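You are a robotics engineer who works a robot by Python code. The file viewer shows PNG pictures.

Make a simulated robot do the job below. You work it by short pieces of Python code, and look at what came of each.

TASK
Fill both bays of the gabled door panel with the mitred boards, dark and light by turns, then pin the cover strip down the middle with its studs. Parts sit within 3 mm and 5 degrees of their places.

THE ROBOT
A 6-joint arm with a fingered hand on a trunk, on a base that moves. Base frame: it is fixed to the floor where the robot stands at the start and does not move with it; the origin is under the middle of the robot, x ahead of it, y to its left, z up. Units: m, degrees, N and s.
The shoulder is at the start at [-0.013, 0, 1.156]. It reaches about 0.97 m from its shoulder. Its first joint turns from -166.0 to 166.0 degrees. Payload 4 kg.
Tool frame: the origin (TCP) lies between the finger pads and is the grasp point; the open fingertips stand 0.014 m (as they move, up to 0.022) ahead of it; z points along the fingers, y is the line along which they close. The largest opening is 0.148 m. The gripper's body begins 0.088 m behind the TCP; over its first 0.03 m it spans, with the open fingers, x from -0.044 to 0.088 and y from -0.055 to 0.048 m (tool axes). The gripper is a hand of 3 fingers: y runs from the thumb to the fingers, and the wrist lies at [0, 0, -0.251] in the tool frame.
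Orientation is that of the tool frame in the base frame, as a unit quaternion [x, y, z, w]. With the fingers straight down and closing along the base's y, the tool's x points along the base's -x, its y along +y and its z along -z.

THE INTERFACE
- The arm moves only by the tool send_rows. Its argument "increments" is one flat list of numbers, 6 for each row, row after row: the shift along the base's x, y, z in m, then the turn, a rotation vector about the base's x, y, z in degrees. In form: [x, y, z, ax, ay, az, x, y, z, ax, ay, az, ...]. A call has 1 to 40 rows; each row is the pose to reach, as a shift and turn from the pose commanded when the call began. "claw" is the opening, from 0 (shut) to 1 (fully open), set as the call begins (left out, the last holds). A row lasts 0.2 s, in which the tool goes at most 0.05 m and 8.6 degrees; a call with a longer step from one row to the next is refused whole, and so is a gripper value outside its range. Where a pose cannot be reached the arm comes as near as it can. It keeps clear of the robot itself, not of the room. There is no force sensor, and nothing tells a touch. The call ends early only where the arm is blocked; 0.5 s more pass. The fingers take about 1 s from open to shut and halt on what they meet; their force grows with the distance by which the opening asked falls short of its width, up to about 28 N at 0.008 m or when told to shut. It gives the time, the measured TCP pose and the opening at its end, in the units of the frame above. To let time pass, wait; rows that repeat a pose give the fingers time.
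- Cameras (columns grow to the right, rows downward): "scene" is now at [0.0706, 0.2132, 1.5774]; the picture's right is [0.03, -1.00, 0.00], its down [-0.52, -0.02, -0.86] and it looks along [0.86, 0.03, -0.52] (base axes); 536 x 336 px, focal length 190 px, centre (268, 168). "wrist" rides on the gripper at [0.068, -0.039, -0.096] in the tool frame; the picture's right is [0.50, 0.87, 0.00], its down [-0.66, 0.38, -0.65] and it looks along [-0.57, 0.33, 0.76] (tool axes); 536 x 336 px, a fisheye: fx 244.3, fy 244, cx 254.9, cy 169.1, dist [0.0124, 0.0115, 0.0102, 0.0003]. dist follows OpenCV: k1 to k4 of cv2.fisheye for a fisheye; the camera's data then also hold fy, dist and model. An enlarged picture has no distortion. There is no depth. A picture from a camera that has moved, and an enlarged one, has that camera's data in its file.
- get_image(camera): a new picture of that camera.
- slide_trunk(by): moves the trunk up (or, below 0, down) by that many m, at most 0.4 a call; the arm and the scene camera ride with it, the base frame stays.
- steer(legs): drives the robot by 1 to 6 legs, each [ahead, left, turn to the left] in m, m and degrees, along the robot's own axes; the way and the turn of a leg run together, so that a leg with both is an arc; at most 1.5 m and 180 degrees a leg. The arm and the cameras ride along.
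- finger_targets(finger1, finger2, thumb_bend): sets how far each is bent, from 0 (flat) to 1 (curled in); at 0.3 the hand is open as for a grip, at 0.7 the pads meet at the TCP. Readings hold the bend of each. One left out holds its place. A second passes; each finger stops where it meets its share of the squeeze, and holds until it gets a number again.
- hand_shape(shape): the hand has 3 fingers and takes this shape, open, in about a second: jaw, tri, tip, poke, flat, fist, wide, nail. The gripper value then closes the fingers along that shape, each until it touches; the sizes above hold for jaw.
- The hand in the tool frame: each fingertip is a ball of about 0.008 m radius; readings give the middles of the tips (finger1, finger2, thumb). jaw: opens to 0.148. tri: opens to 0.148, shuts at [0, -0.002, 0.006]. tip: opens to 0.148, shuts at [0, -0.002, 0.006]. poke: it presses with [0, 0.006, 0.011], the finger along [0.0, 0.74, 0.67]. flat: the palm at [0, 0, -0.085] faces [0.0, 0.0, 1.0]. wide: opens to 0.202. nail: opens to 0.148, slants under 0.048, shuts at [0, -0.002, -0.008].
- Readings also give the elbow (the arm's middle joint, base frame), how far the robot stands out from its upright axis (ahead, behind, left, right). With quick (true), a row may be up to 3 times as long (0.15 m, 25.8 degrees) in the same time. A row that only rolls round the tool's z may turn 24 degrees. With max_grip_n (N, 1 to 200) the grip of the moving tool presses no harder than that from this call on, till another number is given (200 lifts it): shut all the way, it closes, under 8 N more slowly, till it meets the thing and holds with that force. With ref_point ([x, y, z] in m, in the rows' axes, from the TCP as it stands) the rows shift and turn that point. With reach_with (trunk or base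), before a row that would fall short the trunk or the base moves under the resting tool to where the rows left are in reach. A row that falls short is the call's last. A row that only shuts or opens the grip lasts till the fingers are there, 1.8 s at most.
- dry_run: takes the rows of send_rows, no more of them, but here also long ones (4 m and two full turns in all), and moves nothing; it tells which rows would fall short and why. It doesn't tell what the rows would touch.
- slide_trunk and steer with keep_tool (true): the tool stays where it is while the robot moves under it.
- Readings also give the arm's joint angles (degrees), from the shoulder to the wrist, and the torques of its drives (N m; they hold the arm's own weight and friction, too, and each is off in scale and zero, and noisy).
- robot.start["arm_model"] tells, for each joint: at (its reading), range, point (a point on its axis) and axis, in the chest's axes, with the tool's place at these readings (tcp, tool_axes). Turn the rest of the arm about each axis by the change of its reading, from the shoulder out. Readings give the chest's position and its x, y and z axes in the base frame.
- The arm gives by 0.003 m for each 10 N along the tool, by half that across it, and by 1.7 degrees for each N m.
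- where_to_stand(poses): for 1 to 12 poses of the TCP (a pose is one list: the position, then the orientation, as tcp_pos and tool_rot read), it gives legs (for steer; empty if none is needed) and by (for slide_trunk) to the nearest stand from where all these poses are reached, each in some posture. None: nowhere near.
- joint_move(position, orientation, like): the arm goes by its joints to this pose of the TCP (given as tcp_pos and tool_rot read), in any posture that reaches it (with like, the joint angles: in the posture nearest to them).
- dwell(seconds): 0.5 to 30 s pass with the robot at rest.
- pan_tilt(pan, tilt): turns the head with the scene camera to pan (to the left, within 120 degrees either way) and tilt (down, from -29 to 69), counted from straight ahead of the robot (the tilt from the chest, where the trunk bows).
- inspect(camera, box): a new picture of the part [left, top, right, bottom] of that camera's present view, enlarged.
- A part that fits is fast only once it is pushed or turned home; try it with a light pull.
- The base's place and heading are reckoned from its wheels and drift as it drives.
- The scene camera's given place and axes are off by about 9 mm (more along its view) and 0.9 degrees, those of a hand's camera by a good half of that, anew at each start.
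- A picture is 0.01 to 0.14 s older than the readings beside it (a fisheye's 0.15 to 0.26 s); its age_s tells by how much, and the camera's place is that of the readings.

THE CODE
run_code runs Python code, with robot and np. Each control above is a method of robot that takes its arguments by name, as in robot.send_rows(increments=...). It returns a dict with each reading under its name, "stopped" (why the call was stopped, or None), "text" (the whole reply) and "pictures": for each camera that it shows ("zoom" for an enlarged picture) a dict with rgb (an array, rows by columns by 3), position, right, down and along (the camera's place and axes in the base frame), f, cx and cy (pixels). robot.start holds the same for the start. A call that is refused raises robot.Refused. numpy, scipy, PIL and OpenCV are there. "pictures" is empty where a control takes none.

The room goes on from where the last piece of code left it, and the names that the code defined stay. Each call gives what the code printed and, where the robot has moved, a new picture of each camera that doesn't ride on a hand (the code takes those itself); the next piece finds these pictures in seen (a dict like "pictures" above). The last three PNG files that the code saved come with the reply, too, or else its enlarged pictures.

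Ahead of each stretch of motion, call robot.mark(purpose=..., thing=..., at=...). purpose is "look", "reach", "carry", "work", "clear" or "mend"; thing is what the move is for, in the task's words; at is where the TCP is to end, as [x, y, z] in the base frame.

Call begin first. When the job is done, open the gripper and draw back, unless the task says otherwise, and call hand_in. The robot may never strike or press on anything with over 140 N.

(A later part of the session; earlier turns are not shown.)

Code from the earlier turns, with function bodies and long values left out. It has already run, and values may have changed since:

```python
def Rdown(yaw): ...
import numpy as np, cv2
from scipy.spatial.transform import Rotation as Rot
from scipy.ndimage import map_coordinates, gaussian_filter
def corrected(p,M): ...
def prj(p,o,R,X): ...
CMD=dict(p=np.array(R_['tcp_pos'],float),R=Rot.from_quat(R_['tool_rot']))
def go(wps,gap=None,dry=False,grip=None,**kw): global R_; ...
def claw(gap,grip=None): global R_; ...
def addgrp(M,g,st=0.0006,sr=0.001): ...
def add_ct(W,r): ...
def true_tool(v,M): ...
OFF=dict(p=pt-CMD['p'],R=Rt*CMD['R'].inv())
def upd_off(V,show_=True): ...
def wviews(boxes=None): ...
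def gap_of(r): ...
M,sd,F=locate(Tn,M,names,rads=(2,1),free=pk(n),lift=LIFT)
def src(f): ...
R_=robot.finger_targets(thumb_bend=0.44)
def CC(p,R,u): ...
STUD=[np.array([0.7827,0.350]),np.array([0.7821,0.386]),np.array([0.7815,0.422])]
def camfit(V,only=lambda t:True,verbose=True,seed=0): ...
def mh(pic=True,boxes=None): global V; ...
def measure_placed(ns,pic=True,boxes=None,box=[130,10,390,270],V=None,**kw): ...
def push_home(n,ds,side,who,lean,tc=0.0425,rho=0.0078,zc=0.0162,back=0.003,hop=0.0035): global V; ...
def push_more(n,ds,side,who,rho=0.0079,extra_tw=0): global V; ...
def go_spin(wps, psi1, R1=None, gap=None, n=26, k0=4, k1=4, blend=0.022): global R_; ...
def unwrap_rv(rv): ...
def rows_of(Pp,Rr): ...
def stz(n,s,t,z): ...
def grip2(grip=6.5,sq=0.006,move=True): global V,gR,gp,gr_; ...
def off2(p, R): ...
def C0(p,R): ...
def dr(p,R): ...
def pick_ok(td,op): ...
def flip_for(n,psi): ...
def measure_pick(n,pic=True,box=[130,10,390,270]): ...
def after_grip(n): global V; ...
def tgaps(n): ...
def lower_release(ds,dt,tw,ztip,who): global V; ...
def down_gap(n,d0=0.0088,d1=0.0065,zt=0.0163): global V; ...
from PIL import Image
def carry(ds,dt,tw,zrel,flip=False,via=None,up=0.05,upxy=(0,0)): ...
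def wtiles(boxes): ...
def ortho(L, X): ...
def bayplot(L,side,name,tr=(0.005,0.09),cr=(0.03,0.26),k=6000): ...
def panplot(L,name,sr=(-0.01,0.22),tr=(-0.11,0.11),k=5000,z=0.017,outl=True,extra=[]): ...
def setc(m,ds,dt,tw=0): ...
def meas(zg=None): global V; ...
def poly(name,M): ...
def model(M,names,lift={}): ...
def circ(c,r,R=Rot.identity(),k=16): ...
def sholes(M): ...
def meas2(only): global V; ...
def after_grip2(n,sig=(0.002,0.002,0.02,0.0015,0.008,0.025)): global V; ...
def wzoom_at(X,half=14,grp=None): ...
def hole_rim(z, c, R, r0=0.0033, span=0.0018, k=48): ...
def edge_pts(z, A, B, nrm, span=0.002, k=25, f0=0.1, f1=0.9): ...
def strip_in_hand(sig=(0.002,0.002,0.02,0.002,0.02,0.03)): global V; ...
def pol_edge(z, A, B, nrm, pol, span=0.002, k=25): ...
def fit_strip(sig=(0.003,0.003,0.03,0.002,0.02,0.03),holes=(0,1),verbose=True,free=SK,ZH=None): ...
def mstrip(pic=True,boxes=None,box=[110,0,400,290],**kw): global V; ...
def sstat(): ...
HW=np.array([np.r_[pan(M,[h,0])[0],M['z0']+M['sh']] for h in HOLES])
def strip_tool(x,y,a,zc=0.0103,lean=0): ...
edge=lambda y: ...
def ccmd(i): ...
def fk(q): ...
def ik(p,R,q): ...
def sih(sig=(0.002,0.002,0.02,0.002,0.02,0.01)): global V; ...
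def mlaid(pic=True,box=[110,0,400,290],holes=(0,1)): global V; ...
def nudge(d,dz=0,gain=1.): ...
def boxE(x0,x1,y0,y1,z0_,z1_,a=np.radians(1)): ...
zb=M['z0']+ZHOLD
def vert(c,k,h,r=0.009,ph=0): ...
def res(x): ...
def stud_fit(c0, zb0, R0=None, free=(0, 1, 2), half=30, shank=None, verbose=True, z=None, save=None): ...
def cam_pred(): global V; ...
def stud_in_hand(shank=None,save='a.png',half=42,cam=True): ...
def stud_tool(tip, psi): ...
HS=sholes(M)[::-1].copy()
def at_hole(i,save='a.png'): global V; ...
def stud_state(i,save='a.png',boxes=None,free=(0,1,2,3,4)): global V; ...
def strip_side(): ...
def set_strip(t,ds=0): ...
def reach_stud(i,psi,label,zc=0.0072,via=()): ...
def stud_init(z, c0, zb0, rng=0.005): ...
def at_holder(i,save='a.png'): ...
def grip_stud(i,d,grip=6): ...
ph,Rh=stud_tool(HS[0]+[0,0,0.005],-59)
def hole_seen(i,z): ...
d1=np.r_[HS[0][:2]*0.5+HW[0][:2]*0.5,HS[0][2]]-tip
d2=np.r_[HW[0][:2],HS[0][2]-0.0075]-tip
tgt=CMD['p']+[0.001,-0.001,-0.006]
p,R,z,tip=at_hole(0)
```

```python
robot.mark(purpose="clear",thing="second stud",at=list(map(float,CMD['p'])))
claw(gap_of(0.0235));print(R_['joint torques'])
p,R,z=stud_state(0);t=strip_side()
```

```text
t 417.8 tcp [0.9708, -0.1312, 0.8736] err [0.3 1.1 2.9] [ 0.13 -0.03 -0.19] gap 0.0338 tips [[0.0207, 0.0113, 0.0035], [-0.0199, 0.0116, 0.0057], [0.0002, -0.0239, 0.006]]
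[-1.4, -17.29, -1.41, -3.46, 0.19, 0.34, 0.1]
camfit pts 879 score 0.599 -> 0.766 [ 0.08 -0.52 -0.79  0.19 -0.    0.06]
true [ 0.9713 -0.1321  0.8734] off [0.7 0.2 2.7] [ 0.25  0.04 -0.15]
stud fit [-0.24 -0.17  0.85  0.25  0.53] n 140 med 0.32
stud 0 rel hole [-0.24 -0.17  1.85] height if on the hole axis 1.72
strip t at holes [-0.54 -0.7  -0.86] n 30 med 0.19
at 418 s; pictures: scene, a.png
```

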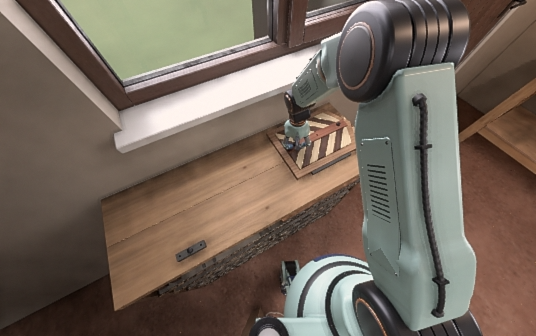

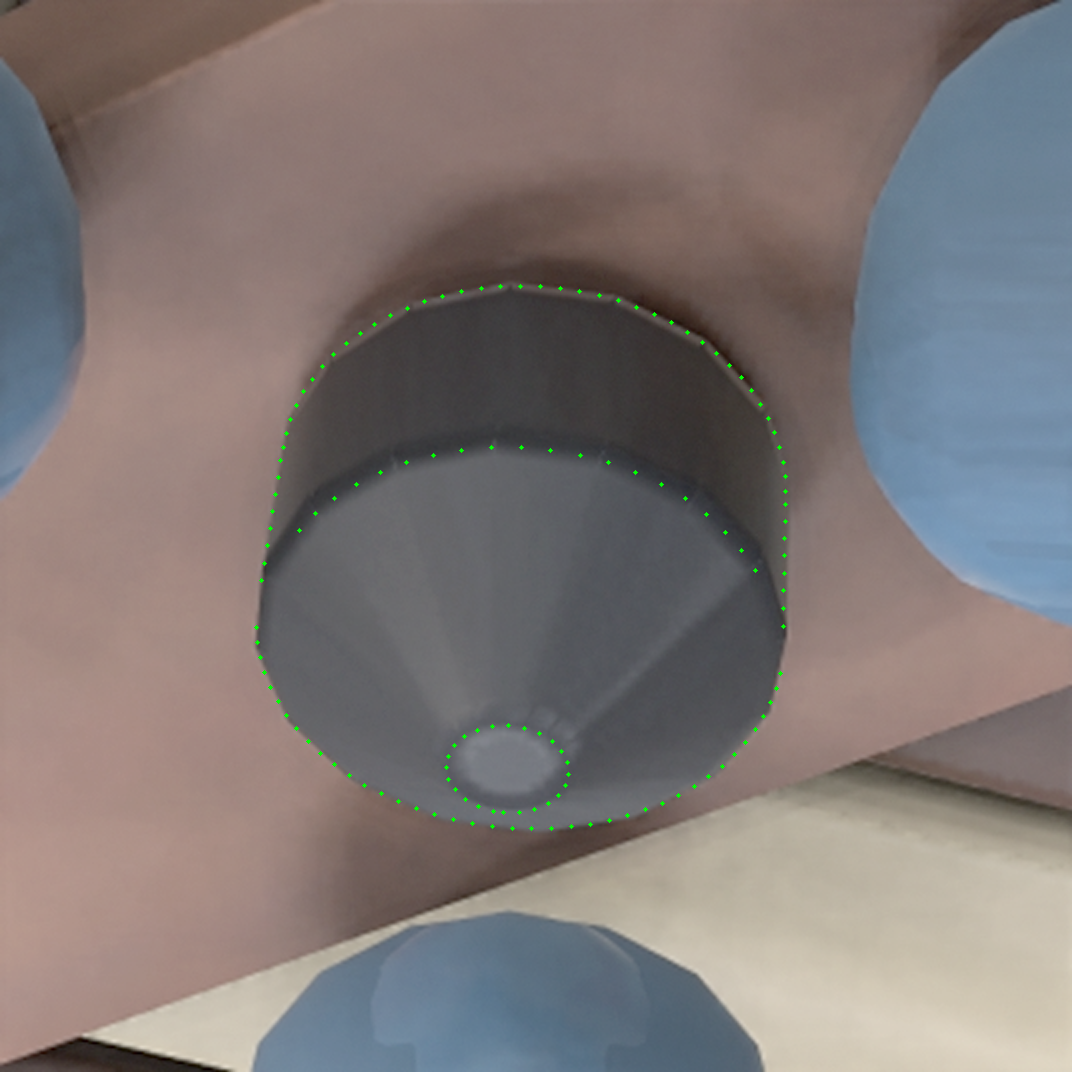

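```python
set_strip(t)
psi=-59
top=np.r_[HW[0][:2]+[-0.0002,-0.0002],0.8905]
robot.mark(purpose="reach",thing="head of the second stud, to press it home",at=list(map(float,top)))
o=np.array([0.0007,0.0006,0.0008])
go([(CMD['p']+[0,0,0.008],CMD['R']),(top-o,Rdown(psi))],vmax=0.012,amax=0.012,blend=0.004)
claw(0.0,grip=200);print(R_['joint torques'])
V=wviews([[120,0,260,130],[240,0,380,130],[360,20,500,170],[130,130,270,290],[250,130,390,290],[40,30,170,170]]);OFF['p']=o;add_ct(V[0],R_);g=V[0]['grp'];addgrp(M,g,0.0015,0.0015);pt,Rt=true_tool(V[0],M);d=CMD['p']+OFF['p']-pt
for k in range(3):M[g+'.t%d'%k]+=d[k]
camfit(V,lambda t:not t.startswith('strip'));pt,Rt=upd_off(V)
tp=pt+Rt.apply(R_['fingertips'])-np.r_[HW[0][:2],HS[0][2]];print((tp*1e3).round(1),(tp.mean(0)*1e3).round(1))
z=wzoom_at(np.r_[HW[0][:2],HS[0][2]+0.008],40)[0];Image.fromarray(z['rgb']).save('a.png')
```

```text
holes off (s,t) mm: foot [ 0.   -0.54] mid [-0.  -0.7] gable [-0.   -0.86] | underside over stile [0. 0. 0.] roll 0.0
t 418.8 tcp [0.9726, -0.1329, 0.8919] err [0.4 1.5 2.2] [ 0.09 -0.31 -0.33] gap 0.0332 tips [[0.0216, 0.0134, 0.0057], [-0.0199, 0.0116, 0.0057], [0.0002, -0.0239, 0.006]]
t 420.5 tcp [0.9723, -0.133, 0.8918] err [0.1 1.4 2.1] [ 0.04 -0.16 -0.43] gap 0.0001 tips [[0.0055, 0.0024, 0.0077], [-0.0055, 0.0031, 0.0063], [-0.0006, -0.0072, 0.0062]]
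[-0.29, -19.76, -1.08, -5.08, -0.14, 0.16, 0.08]
camfit pts 875 score 0.613 -> 0.737 [-0.89 -0.83  0.52  0.07  0.2  -0.07]
true [ 0.9734 -0.1336  0.8913] off [1.2 0.8 1.6] [ 0.14 -0.12 -0.33]
[[-0.4  6.  26.7]
 [ 5.8 -3.1 28.1]
 [-5.6 -4.1 28.2]] [-0.1 -0.4 27.6]
at 421 s; pictures: scene, a.png
```

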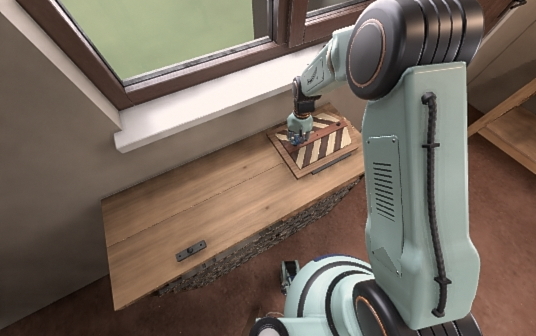

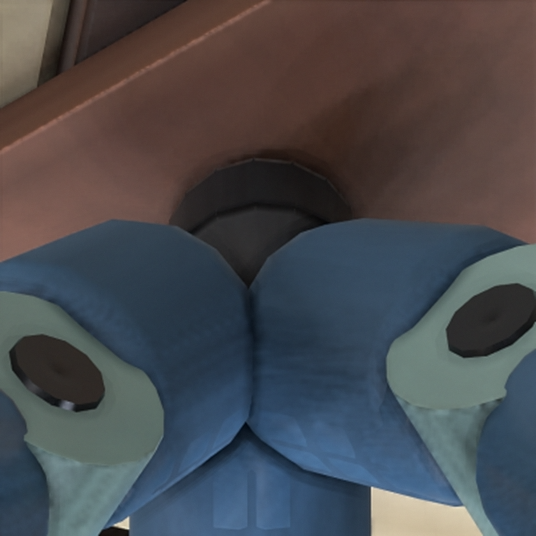

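```python
tgt=CMD['p']+[0,0.0002,-0.0125]
robot.mark(purpose="work",thing="press the second stud home",at=list(map(float,tgt)))
go([(tgt,CMD['R'])],vmax=0.003,amax=0.003);print(R_['joint torques'])
def press_view(i):
    global V
    V=wviews([[120,0,260,130],[240,0,380,130],[360,20,500,170],[130,130,270,290],[250,130,390,290],[40,30,170,170]]);add_ct(V[0],R_);g=V[0]['grp'];addgrp(M,g,0.0015,0.0015)
    camfit(V,lambda t:not t.startswith('strip'));pt,Rt=true_tool(V[0],M)
    tp=pt+Rt.apply(R_['fingertips'])-np.r_[HW[i][:2],HS[i][2]];print('tips',(tp*1e3).round(1).tolist(),(tp.mean(0)*1e3).round(1),'true-cmd',((pt-CMD['p'])*1e3).round(1))
    z=wzoom_at(np.r_[HW[i][:2],HS[i][2]+0.004],30)[0];Image.fromarray(z['rgb']).resize((1072,1072)).save('a.png');return z
z=press_view(0)
```

```text
t 421.9 tcp [0.9726, -0.1303, 0.8846] err [0.4 3.9 7.4] [ 0.19 -0.37 -0.23] gap 0.0001 tips [[0.0053, 0.0018, 0.0073], [-0.0058, 0.0019, 0.0062], [-0.0006, -0.0072, 0.0062]]
[2.07, -11.89, -1.53, -1.87, -0.63, -0.1, 0.14]
camfit pts 851 score 0.513 -> 0.705 [-1.37 -0.78 -0.48  0.21  0.1   0.05]
tips [[-1.2, 7.3, 21.3], [4.6, -2.2, 22.4], [-5.9, -2.4, 22.3]] [-0.8  0.9 22. ] true-cmd [0.9 2.4 8.3]
at 422 s; pictures: scene, a.png
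```

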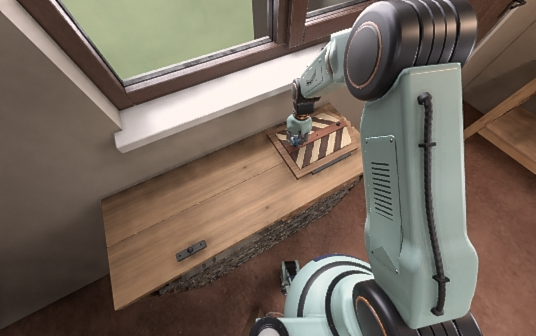

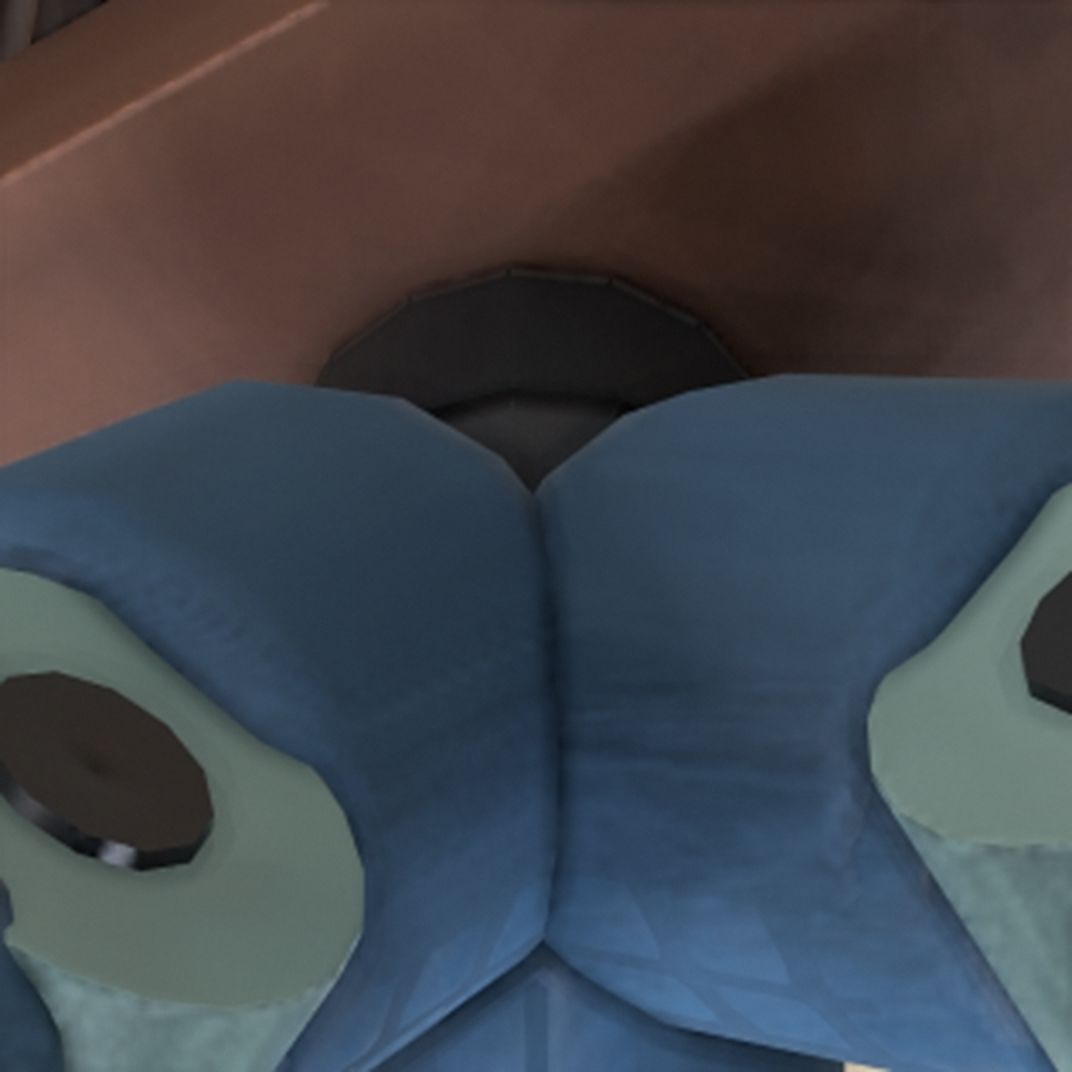

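```python
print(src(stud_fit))
def rim_height(i,z,save='b.png'):
    # height of the head's lower rim (near arc) if the stud is on the hole's axis
    o,_=corrected(z,M);c=HW[i][:2];a0=np.arctan2(*(o[:2]-c)[::-1]);im=z['rgb'].astype(float).sum(2);from scipy.ndimage import map_coordinates,gaussian_filter
    im=gaussian_filter(im,0.8);hs=np.arange(-0.003,0.0045,0.00005);an=a0+np.radians(np.linspace(-35,35,41));prof=[]
    for h in hs:
        X=np.c_[c[0]+0.009*np.cos(an),c[1]+0.009*np.sin(an),np.full(len(an),HS[i][2]+h)];uv=np.array([cproj(z,M,x) for x in X]).reshape(-1,2);prof.append(map_coordinates(im,[uv[:,1],uv[:,0]],order=1).mean())
    prof=np.array(prof);k=np.argmin(np.gradient(prof));print('rim height',round(hs[k]*1e3,2));return hs,prof
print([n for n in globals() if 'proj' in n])
```

```text
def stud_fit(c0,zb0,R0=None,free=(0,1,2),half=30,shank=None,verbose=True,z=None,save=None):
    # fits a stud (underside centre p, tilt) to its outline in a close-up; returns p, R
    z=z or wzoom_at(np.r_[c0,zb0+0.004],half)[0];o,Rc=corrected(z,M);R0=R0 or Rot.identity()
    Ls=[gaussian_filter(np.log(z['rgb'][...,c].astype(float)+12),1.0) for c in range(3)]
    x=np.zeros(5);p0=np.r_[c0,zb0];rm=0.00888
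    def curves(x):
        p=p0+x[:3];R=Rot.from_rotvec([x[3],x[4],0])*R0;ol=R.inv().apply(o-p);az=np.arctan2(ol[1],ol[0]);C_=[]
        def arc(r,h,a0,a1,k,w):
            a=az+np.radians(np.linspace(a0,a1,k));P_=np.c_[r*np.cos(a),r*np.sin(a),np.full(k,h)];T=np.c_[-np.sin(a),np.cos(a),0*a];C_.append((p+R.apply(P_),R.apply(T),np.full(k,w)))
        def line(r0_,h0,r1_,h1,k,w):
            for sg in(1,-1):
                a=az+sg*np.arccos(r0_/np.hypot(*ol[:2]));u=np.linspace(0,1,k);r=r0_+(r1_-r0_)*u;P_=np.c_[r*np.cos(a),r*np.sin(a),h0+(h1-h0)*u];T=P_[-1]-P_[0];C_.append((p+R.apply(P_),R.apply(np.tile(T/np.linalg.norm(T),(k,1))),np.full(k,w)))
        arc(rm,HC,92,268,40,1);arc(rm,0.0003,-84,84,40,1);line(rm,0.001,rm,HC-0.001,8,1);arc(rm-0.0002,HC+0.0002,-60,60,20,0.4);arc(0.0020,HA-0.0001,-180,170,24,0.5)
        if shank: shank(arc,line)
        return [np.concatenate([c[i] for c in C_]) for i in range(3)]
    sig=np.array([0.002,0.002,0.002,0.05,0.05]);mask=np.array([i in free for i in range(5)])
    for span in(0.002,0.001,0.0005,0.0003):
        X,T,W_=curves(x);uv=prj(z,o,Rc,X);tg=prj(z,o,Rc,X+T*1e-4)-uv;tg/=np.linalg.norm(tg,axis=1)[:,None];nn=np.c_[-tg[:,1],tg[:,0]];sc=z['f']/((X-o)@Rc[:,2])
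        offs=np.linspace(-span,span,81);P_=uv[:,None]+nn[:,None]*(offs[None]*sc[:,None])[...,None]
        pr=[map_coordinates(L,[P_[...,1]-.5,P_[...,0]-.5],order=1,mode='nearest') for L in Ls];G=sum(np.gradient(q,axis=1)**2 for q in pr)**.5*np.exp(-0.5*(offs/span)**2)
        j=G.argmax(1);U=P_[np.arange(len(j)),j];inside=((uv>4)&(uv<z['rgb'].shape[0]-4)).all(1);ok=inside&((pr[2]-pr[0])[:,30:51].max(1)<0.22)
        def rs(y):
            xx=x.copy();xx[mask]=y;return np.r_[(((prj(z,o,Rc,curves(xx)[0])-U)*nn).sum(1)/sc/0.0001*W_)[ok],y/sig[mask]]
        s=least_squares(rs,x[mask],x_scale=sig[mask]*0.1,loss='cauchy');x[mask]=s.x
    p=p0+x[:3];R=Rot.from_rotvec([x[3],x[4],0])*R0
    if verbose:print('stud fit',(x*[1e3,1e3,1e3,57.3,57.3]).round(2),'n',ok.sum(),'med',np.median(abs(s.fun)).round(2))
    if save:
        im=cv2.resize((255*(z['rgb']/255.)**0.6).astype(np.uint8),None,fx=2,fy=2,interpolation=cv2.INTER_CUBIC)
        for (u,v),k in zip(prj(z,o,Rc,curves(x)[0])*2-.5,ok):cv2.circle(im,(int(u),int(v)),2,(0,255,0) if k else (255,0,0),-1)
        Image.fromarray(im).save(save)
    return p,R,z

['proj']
at 422 s; pictures: none, as the robot has not moved
```

```python
def rim_height(i,z):
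    o,Rc=corrected(z,M);c=HW[i][:2];a0=np.arctan2(*(o[:2]-c)[::-1]);im=gaussian_filter(z['rgb'][...,0].astype(float),0.8)
    hs=np.arange(-0.003,0.0045,0.00005);an=a0+np.radians(np.linspace(-35,35,41));prof=[]
    for h in hs:
        X=np.c_[c[0]+0.00888*np.cos(an),c[1]+0.00888*np.sin(an),np.full(len(an),HS[i][2]+h)];uv=prj(z,o,Rc,X);prof.append(map_coordinates(im,[uv[:,1]-.5,uv[:,0]-.5],order=1).mean())
    prof=np.array(prof);k=np.argmin(np.gradient(prof));print('rim height',round((hs[k]-0.0003)*1e3,2),'view elev',np.degrees(np.arctan2(o[2]-HS[i][2],np.linalg.norm(o[:2]-c))).round(1));return hs,prof
hs,pr=rim_height(0,z);print(pr[::5].round())
```

```text
rim height -0.7 view elev 58.1
[70. 70. 69. 68. 66. 64. 62. 59. 56. 53. 47. 40. 35. 35. 34. 29. 26. 26.
 27. 27. 27. 28. 28. 28. 28. 28. 28. 28. 28. 29.]
at 422 s; pictures: none, as the robot has not moved
```

```python
go([(CMD['p']+[0,0,0.0065],CMD['R'])],vmax=0.004,amax=0.006)
o=np.array([0.0010,0.0009,0.0014])
tgt=np.r_[HW[0][:2],HS[0][2]+0.0096+0.0058]
robot.mark(purpose="reach",thing="head of the second stud, for a light pull",at=list(map(float,tgt)))
go([(tgt-o,CMD['R'])],gap=gap_of(0.022),grip=5,vmax=0.004,amax=0.003);print(R_['joint torques'])
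OFF['p']=o
p,R,z=stud_state(0);pt,Rt=true_tool(V[0],M);tp=pt+Rt.apply(R_['fingertips'])-np.r_[HW[0][:2],HS[0][2]];print('tips',(tp*1e3).round(1).tolist(),(tp.mean(0)*1e3).round(1));rim_height(0,z);
```

```text
t 422.7 tcp [0.9726, -0.1324, 0.886] err [0.4 1.8 2.3] [ 0.14 -0.21 -0.18] gap 0.0001 tips [[0.0046, 0.0024, 0.0074], [-0.0051, 0.0023, 0.0069], [-0.0006, -0.0072, 0.0062]]
t 424.1 tcp [0.9724, -0.1349, 0.8733] err [ 0.3 -0.4  2.4] [ 0.04 -0.16 -0.18] gap 0.0278 tips [[0.0185, 0.0117, 0.0064], [-0.0188, 0.0105, 0.006], [0.0003, -0.0218, 0.0057]]
[-1.0, -17.4, -1.38, -4.23, -0.06, 0.39, 0.15]
camfit pts 828 score 0.548 -> 0.774 [ 0.35  0.67  0.67  0.17 -0.   -0.05]
true [ 0.9729 -0.1341  0.8733] off [0.8 0.4 2.4] [ 0.08 -0.07 -0.3 ]
stud fit [ 0.28  0.19 -0.74  0.5   0.79] n 140 med 0.36
stud 0 rel hole [0.28 0.19 0.26] height if on the hole axis 0.51
tips [[0.4, 21.4, 10.0], [18.4, -11.3, 10.4], [-19.1, -11.4, 10.7]] [-0.1 -0.4 10.4]
rim height -0.05 view elev 55.9
at 424 s; pictures: scene, a.png
```

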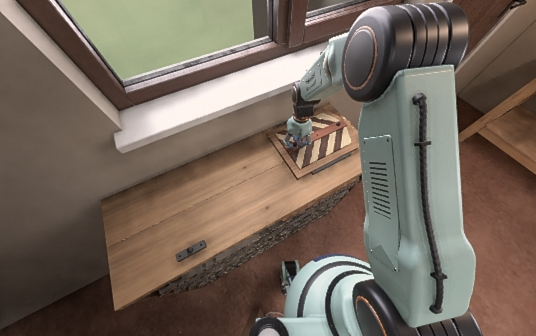

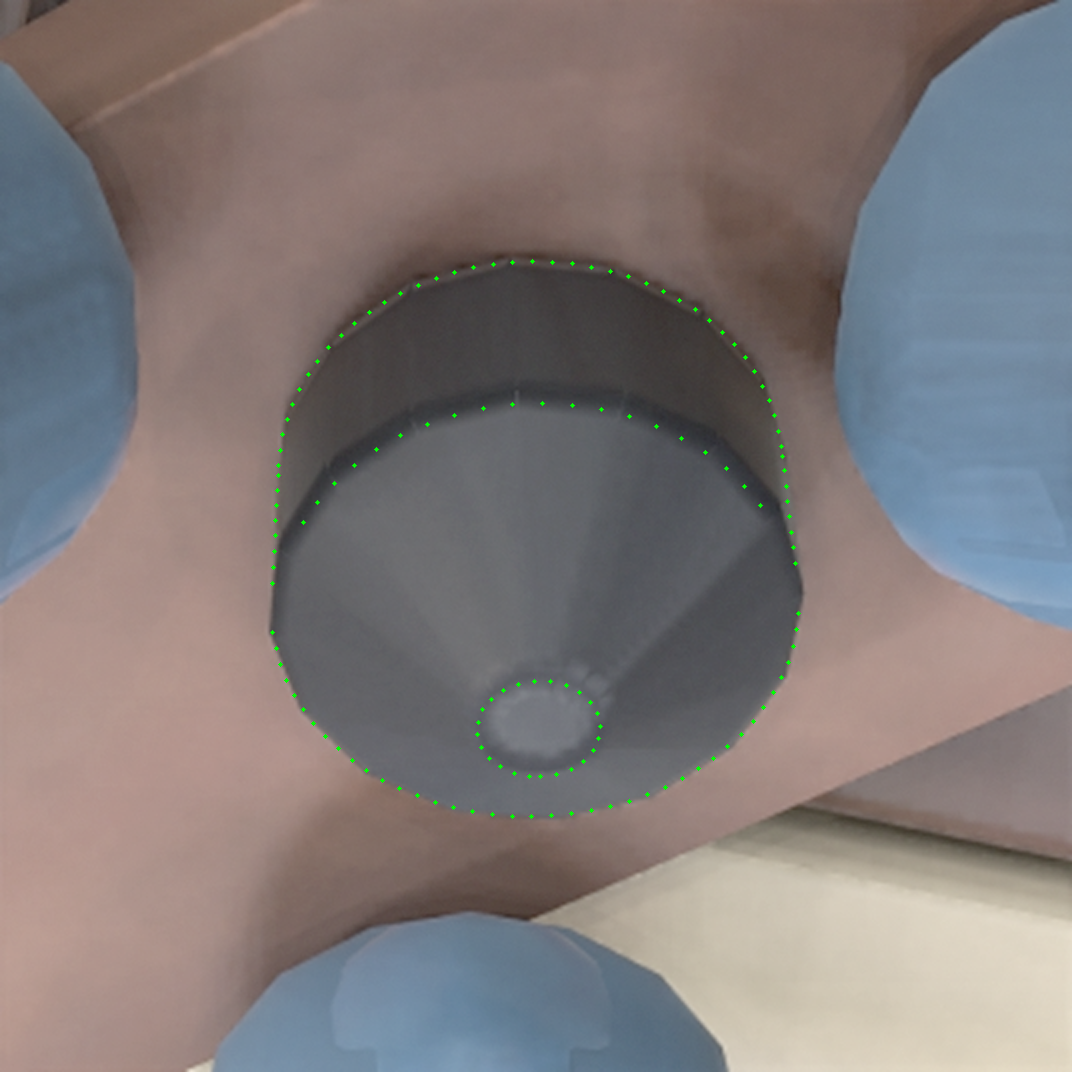

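```python
robot.mark(purpose="work",thing="light pull on the second stud",at=list(map(float,CMD['p']+[0,0,0.004])))
claw(gap_of(0.011),grip=6);print(R_['joint torques'])
go([(CMD['p']+[0,0,0.004],CMD['R'])],vmax=0.002,amax=0.004);print(R_['joint torques'])
p,R,z=stud_state(0);pt,Rt=true_tool(V[0],M);tp=pt+Rt.apply(R_['fingertips'])-np.r_[HW[0][:2],HS[0][2]];print('tips',(tp*1e3).round(1).tolist(),(tp.mean(0)*1e3).round(1));rim_height(0,z);
```

```text
t 424.9 tcp [0.9715, -0.1328, 0.8726] err [-0.6  1.7  1.7] [ 0.14 -0.21 -0.18] gap 0.0187 tips [[0.0147, 0.0081, 0.0048], [-0.0138, 0.0065, 0.0049], [-0.0004, -0.0133, 0.0057]]
[0.54, -19.45, -0.98, -4.85, -0.37, 0.1, 0.1]
t 426.0 tcp [0.9715, -0.1337, 0.876] err [-0.6  0.8  1.1] [ 0.04 -0.16 -0.18] gap 0.0178 tips [[0.0118, 0.0068, 0.0043], [-0.0116, 0.0057, 0.0042], [0.0006, -0.0124, 0.0043]]
[1.12, -19.33, -1.13, -4.95, -0.45, 0.08, 0.09]
camfit pts 831 score 0.307 -> 0.76 [ 0.55 -0.54  1.01  0.19  0.05 -0.11]
true [ 0.973  -0.1329  0.8757] off [0.9 1.7 0.7] [ 0.14 -0.1  -0.3 ]
stud fit [ 1.31 -0.36 -2.38 -0.13  1.4 ] n 70 med 0.39
stud 0 rel hole [ 1.31 -0.36 -1.38] height if on the hole axis 0.6
tips [[-0.3, 14.4, 14.5], [10.7, -6.3, 14.5], [-11.1, -5.0, 14.4]] [-0.2  1.  14.5]
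rim height 1.1 view elev 56.3
at 426 s; pictures: scene, a.png
```

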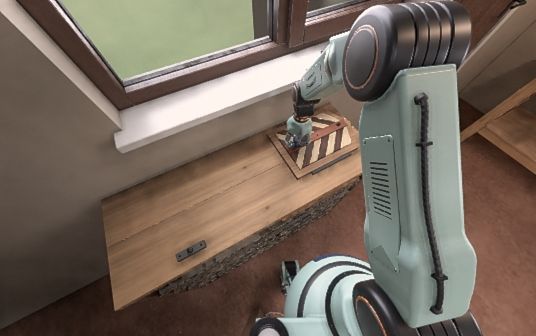

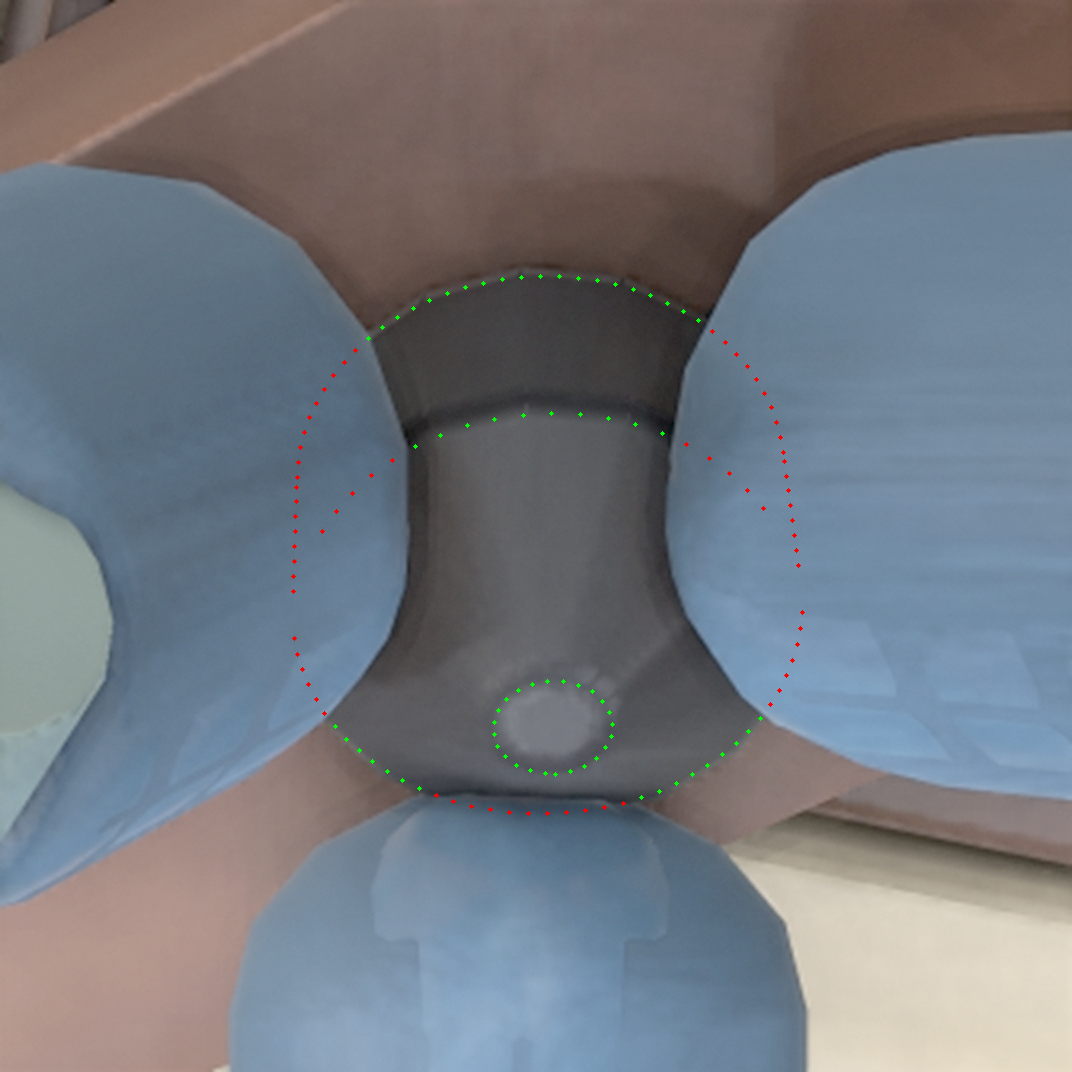

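```python
print(M['sw'],M['st'],M['sl'],M['sh'],z0,zb)
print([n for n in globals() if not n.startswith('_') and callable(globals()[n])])
print(R_['text'])
```

```text
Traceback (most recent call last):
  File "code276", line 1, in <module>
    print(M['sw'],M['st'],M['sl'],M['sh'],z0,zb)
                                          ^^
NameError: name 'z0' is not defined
at 426 s; pictures: none, as the robot has not moved
```

```python
print(M['sw'],M['st'],M['sl'],M['sh'],M.get('z0'),zb)
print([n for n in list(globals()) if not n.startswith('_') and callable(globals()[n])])
print(R_['text'])
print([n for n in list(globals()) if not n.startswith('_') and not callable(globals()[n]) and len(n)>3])
```

```text
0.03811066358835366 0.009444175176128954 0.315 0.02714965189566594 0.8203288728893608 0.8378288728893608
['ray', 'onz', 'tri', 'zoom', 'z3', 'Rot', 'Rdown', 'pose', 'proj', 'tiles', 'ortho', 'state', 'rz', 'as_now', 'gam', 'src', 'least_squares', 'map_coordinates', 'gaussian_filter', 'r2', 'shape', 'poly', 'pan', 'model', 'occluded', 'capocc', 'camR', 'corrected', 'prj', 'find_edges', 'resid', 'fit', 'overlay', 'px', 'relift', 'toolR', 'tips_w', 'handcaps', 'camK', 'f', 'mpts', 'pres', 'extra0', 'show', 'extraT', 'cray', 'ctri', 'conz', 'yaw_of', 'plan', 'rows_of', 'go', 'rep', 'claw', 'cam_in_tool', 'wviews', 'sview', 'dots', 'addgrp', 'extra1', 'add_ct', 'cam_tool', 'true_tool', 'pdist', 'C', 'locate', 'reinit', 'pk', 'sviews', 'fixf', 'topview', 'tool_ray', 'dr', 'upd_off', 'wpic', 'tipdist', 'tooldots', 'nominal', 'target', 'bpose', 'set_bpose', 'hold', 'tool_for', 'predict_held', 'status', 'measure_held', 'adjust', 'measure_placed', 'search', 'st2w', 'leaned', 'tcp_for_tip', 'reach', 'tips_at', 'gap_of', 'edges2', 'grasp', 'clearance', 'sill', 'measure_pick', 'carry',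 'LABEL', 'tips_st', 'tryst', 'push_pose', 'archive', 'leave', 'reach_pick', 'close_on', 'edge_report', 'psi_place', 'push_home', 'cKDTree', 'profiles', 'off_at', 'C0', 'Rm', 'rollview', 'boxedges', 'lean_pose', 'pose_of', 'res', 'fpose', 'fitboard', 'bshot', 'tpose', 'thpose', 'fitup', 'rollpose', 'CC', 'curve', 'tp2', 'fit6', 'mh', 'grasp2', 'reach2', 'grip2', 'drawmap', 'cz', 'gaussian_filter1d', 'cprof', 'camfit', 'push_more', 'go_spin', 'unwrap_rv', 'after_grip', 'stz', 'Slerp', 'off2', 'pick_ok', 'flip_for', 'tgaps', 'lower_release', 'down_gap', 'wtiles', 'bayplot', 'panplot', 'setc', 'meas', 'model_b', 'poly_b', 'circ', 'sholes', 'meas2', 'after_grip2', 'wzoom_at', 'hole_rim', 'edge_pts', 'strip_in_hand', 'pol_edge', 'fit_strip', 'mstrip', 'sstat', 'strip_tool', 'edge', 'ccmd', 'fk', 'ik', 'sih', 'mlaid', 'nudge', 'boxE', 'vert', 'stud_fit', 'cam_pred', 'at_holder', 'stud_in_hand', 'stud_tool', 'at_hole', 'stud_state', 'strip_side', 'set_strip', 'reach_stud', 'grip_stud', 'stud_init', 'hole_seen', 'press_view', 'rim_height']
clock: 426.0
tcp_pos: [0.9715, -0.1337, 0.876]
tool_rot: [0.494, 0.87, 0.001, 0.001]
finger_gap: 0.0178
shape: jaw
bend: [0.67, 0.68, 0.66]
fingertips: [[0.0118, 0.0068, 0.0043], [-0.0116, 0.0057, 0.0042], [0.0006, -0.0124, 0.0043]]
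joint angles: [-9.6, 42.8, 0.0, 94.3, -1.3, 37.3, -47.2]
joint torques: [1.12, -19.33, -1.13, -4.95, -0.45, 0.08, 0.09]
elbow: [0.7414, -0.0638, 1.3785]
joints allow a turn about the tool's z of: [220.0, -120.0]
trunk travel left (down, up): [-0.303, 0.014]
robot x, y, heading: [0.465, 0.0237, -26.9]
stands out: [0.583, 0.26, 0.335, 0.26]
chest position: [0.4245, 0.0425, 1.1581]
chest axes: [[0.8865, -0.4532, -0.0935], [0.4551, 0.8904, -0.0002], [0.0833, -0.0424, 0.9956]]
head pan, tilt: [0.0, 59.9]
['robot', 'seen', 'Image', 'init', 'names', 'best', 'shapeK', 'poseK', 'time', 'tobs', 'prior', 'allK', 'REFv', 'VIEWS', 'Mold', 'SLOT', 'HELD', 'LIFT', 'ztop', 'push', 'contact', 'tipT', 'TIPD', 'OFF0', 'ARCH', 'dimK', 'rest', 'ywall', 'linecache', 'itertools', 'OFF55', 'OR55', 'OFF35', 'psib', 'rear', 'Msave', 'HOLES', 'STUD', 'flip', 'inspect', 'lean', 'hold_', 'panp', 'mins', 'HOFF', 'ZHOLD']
at 426 s; pictures: none, as the robot has not moved
```

```python
tgt=CMD['p']+[0.0001,-0.0006,-0.0073]
robot.mark(purpose="work",thing="light pull on the second stud, with a lower grip",at=list(map(float,tgt)))
go([(tgt,CMD['R'])],gap=gap_of(0.0195),vmax=0.003,amax=0.002);print(R_['joint torques'])
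claw(gap_of(0.011),grip=10);print(R_['joint torques'])
def tips_rel(i):
    pt,Rt=true_tool(V[0],M);tp=(pt+Rt.apply(R_['fingertips'])-np.r_[HW[i][:2],HS[i][2]])*1e3;print('tips z',tp[:,2].round(1),'r',np.hypot(*tp[:,:2].T).round(1),'centre',tp.mean(0).round(1));return tp
p,R,z=stud_state(0,free=(0,1,2));tips_rel(0);rim_height(0,z);zA=z
```

```text
t 427.2 tcp [0.9728, -0.1341, 0.8716] err [0.6 1.  4. ] [ 0.14 -0.21 -0.18] gap 0.0245 tips [[0.0156, 0.0075, 0.0047], [-0.0143, 0.0086, 0.0038], [0.0001, -0.0153, 0.0044]]
[1.2, -15.79, -1.17, -4.51, -0.41, -0.26, 0.12]
t 427.9 tcp [0.9737, -0.1347, 0.8739] err [1.5 0.4 6.3] [-0.17 -0.3  -0.33] gap 0.0182 tips [[0.0174, 0.009, 0.0045], [-0.0122, 0.007, 0.0062], [0.0004, -0.0159, 0.0057]]
[-0.51, -13.97, -1.34, -1.86, -0.3, 0.57, 0.15]
camfit pts 807 score 0.319 -> 0.746 [ 0.22 -0.01  0.61  0.13  0.22 -0.13]
true [ 0.973  -0.1343  0.8725] off [0.8 0.8 4.9] [ 0.03 -0.18 -0.37]
stud fit [-0.01  0.37 -0.55  0.    0.  ] n 94 med 0.35
stud 0 rel hole [-0.01  0.37  0.45] height if on the hole axis 0.2
tips z [11.1  9.5  9.9] r [18.9 14.3 16.3] centre [-1.   0.9 10.2]
rim height -0.55 view elev 55.7
at 428 s; pictures: scene, a.png
```

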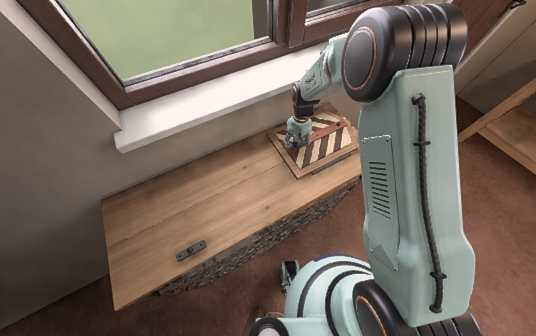

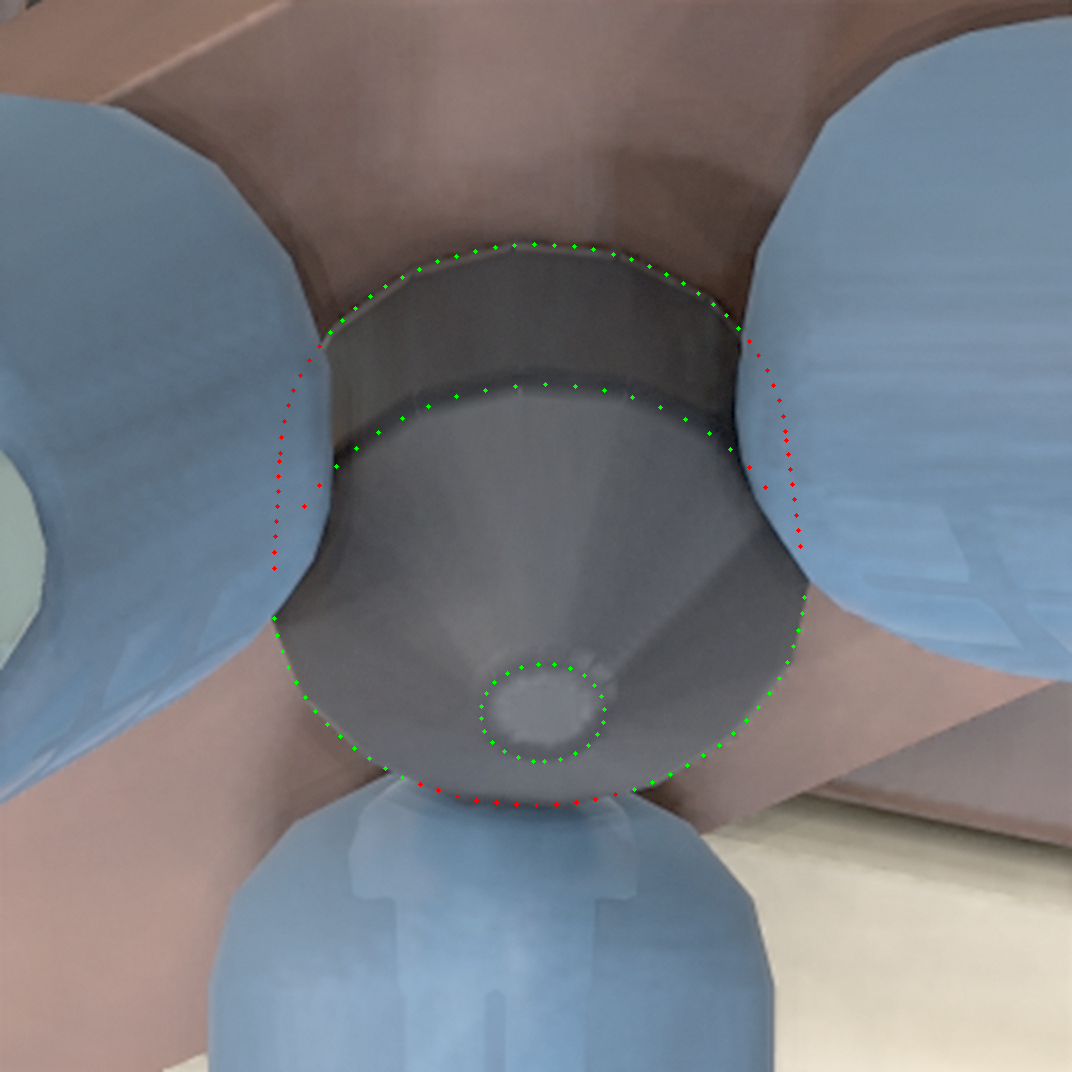

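```python
go([(CMD['p']+[0,0,0.0072],CMD['R'])],vmax=0.004,amax=0.006);print(R_['joint torques'])
p,R,z=stud_state(0,free=(0,1,2));tips_rel(0);rim_height(0,z);zB=z
```

```text
t 429.0 tcp [0.9736, -0.134, 0.877] err [1.4 1.1 2.2] [-0.17 -0.3  -0.33] gap 0.0156 tips [[0.0112, 0.0069, 0.004], [-0.0073, 0.0033, 0.0025], [0.0006, -0.0099, 0.0024]]
[-1.02, -18.03, -1.32, -3.49, 0.18, 0.47, 0.05]
camfit pts 831 score 0.247 -> 0.755 [ 0.88 -0.26  0.86  0.14  0.04 -0.12]
true [ 0.9744 -0.134   0.8767] off [2.2 1.1 1.9] [ 0.08 -0.19 -0.3 ]
stud fit [-0.26  0.43  0.44  0.    0.  ] n 55 med 0.28
stud 0 rel hole [-0.26  0.43  1.44] height if on the hole axis 0.77
tips z [15.8 17.3 17.3] r [12.9  9.3  9. ] centre [ 0.6  1.  16.8]
rim height 0.0 view elev 57.1
at 429 s; pictures: scene, a.png
```

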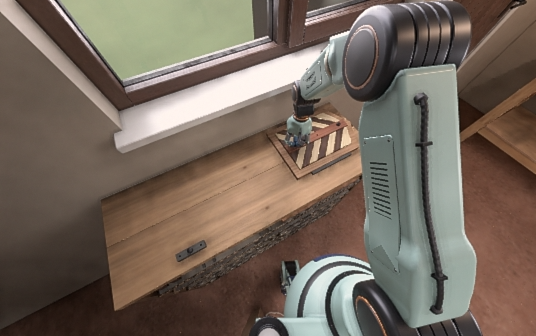

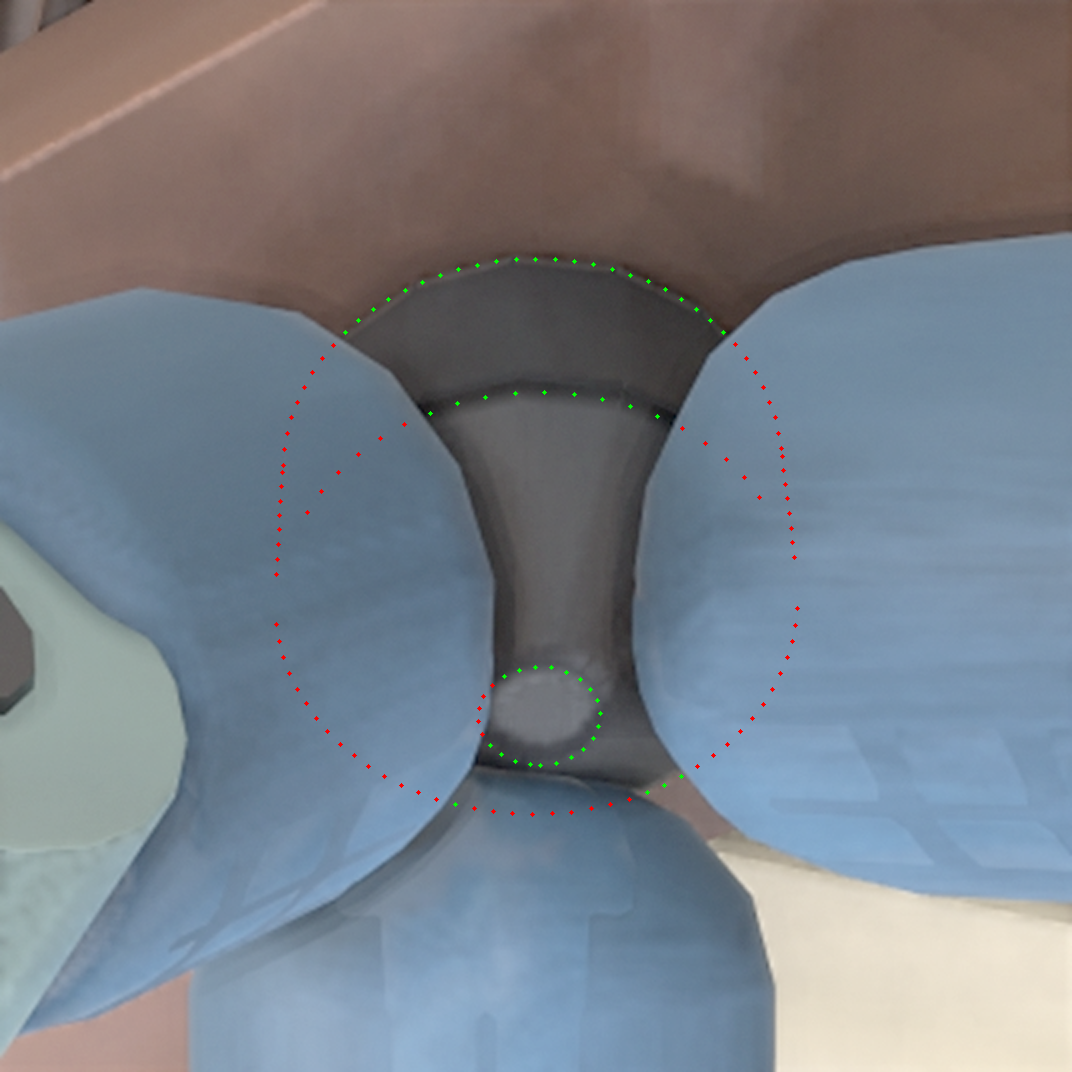

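```python
up=np.array([0.9722,-0.1346,0.8845]);dn=np.array([0.9724,-0.1354,0.8712])
robot.mark(purpose="work",thing="press the second stud fully home",at=[0.9731,-0.1336,0.8845])
go([(up,CMD['R'])],gap=0.0,grip=200,vmax=0.004,amax=0.006);print(R_['joint torques'])
go([(dn,CMD['R'])],vmax=0.003,amax=0.003);print(R_['joint torques'])
z=press_view(0);rim_height(0,z);
```

```text
t 430.3 tcp [0.971, -0.1332, 0.886] err [-1.2  1.4  1.5] [-0.01 -0.26 -0.33] gap 0.0001 tips [[0.0089, 0.005, 0.0055], [-0.0075, 0.0042, 0.0058], [0.0001, -0.0079, 0.0073]]
[-0.44, -19.99, -0.96, -5.46, -0.12, 0.18, 0.16]
t 431.7 tcp [0.9731, -0.134, 0.8836] err [ 0.7  1.4 12.4] [ 0.02 -0.67 -0.18] gap 0.0001 tips [[0.0077, 0.0027, 0.0047], [-0.0041, 0.0043, 0.0058], [0.0002, -0.0059, 0.0073]]
[2.01, -4.77, -1.43, 0.59, -0.68, -0.5, 0.05]
camfit pts 805 score 0.449 -> 0.732 [-1.42 -0.17  0.51  0.08  0.13  0.  ]
tips [[-1.4, 8.3, 22.7], [6.1, -1.0, 21.6], [-4.9, -2.5, 20.0]] [-0.1  1.6 21.4] true-cmd [ 0.9  2.1 13.1]
rim height -0.65 view elev 58.1
at 432 s; pictures: scene, a.png
```

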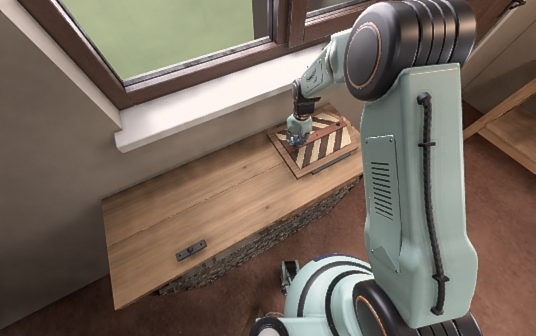

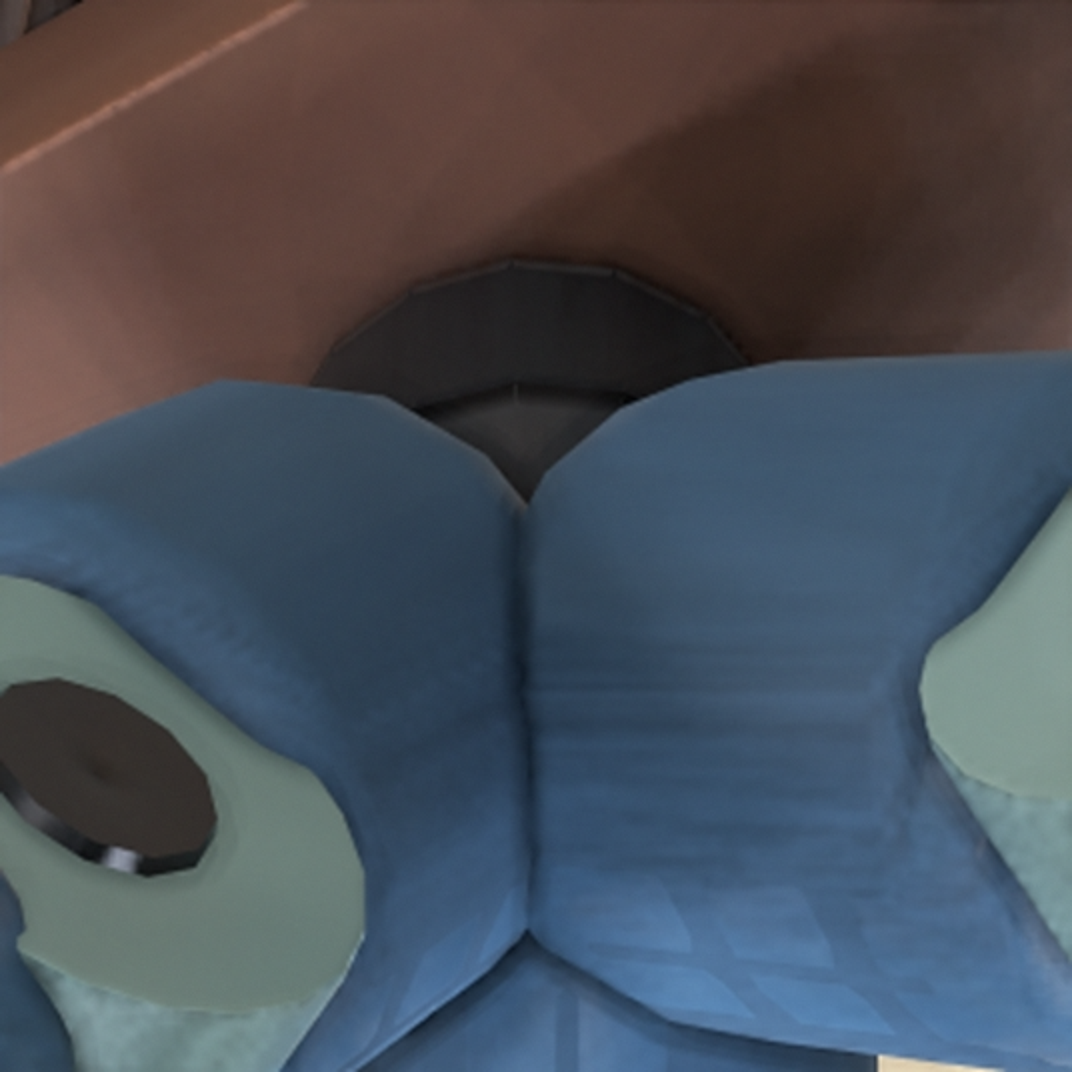

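```python
robot.mark(purpose="clear",thing="second stud",at=[0.973,-0.134,0.90])
go([(CMD['p']+[0,0,0.026],CMD['R'])],vmax=0.012,amax=0.012)
psi=-59;R1=Rot.from_euler('x',6.5,degrees=True)*Rdown(psi)
s1=np.r_[STUD[1]+[0,-0.0006],zb+0.0140]
o=np.array([0.0025,0.0018,0.0015])+Rot.from_euler('z',psi+45,degrees=True).apply([-0.0003,0.0011,0])-Rot.from_euler('z',-119+45,degrees=True).apply([-0.0003,0.0011,0])
robot.mark(purpose="reach",thing="third stud",at=list(map(float,s1)))
go([(CMD['p']+[-0.005,0.012,0.025],CMD['R']),(s1-o+[0.003,-0.008,0.05],R1),(s1-o+[0,0,0.002],R1)],gap=gap_of(0.0235),vmax=0.042,amax=0.014,blend=0.02);print(R_['joint torques'])
OFF['p']=o;OFF['R']=Rot.identity();e=at_holder(1)
```

```text
t 433.0 tcp [0.9731, -0.1353, 0.898] err [0.7 0.1 0.8] [-0.06 -0.1  -0.33] gap 0.0001 tips [[0.005, 0.0019, 0.0051], [-0.003, 0.0034, 0.0062], [-0.0001, -0.0043, 0.0062]]
t 437.3 tcp [0.7793, 0.3837, 0.8544] err [-1.3  0.6  2.1] [-0.2  -0.25 -0.31] gap 0.0318 tips [[0.0205, 0.0122, 0.006], [-0.0205, 0.0121, 0.0057], [-0.0004, -0.0245, 0.0058]]
[-1.51, -18.01, -1.3, -3.71, -0.02, -0.03, 0.12]
stud fit [ 0.51 -0.15 -0.99  0.    0.  ] n 140 med 0.42
true [0.7827 0.3841 0.8548] off [2.1 1.  2.5] [-0.13 -0.17 -0.27]
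tips rel stud [[0.6, 22.5, 13.7], [21.5, -12.6, 10.1], [-20.2, -14.0, 9.7]] centre [ 0.6 -1.4 11.2] tcp [ 0.6 -1.9 11.2]
at 437 s; pictures: scene, a.png
```

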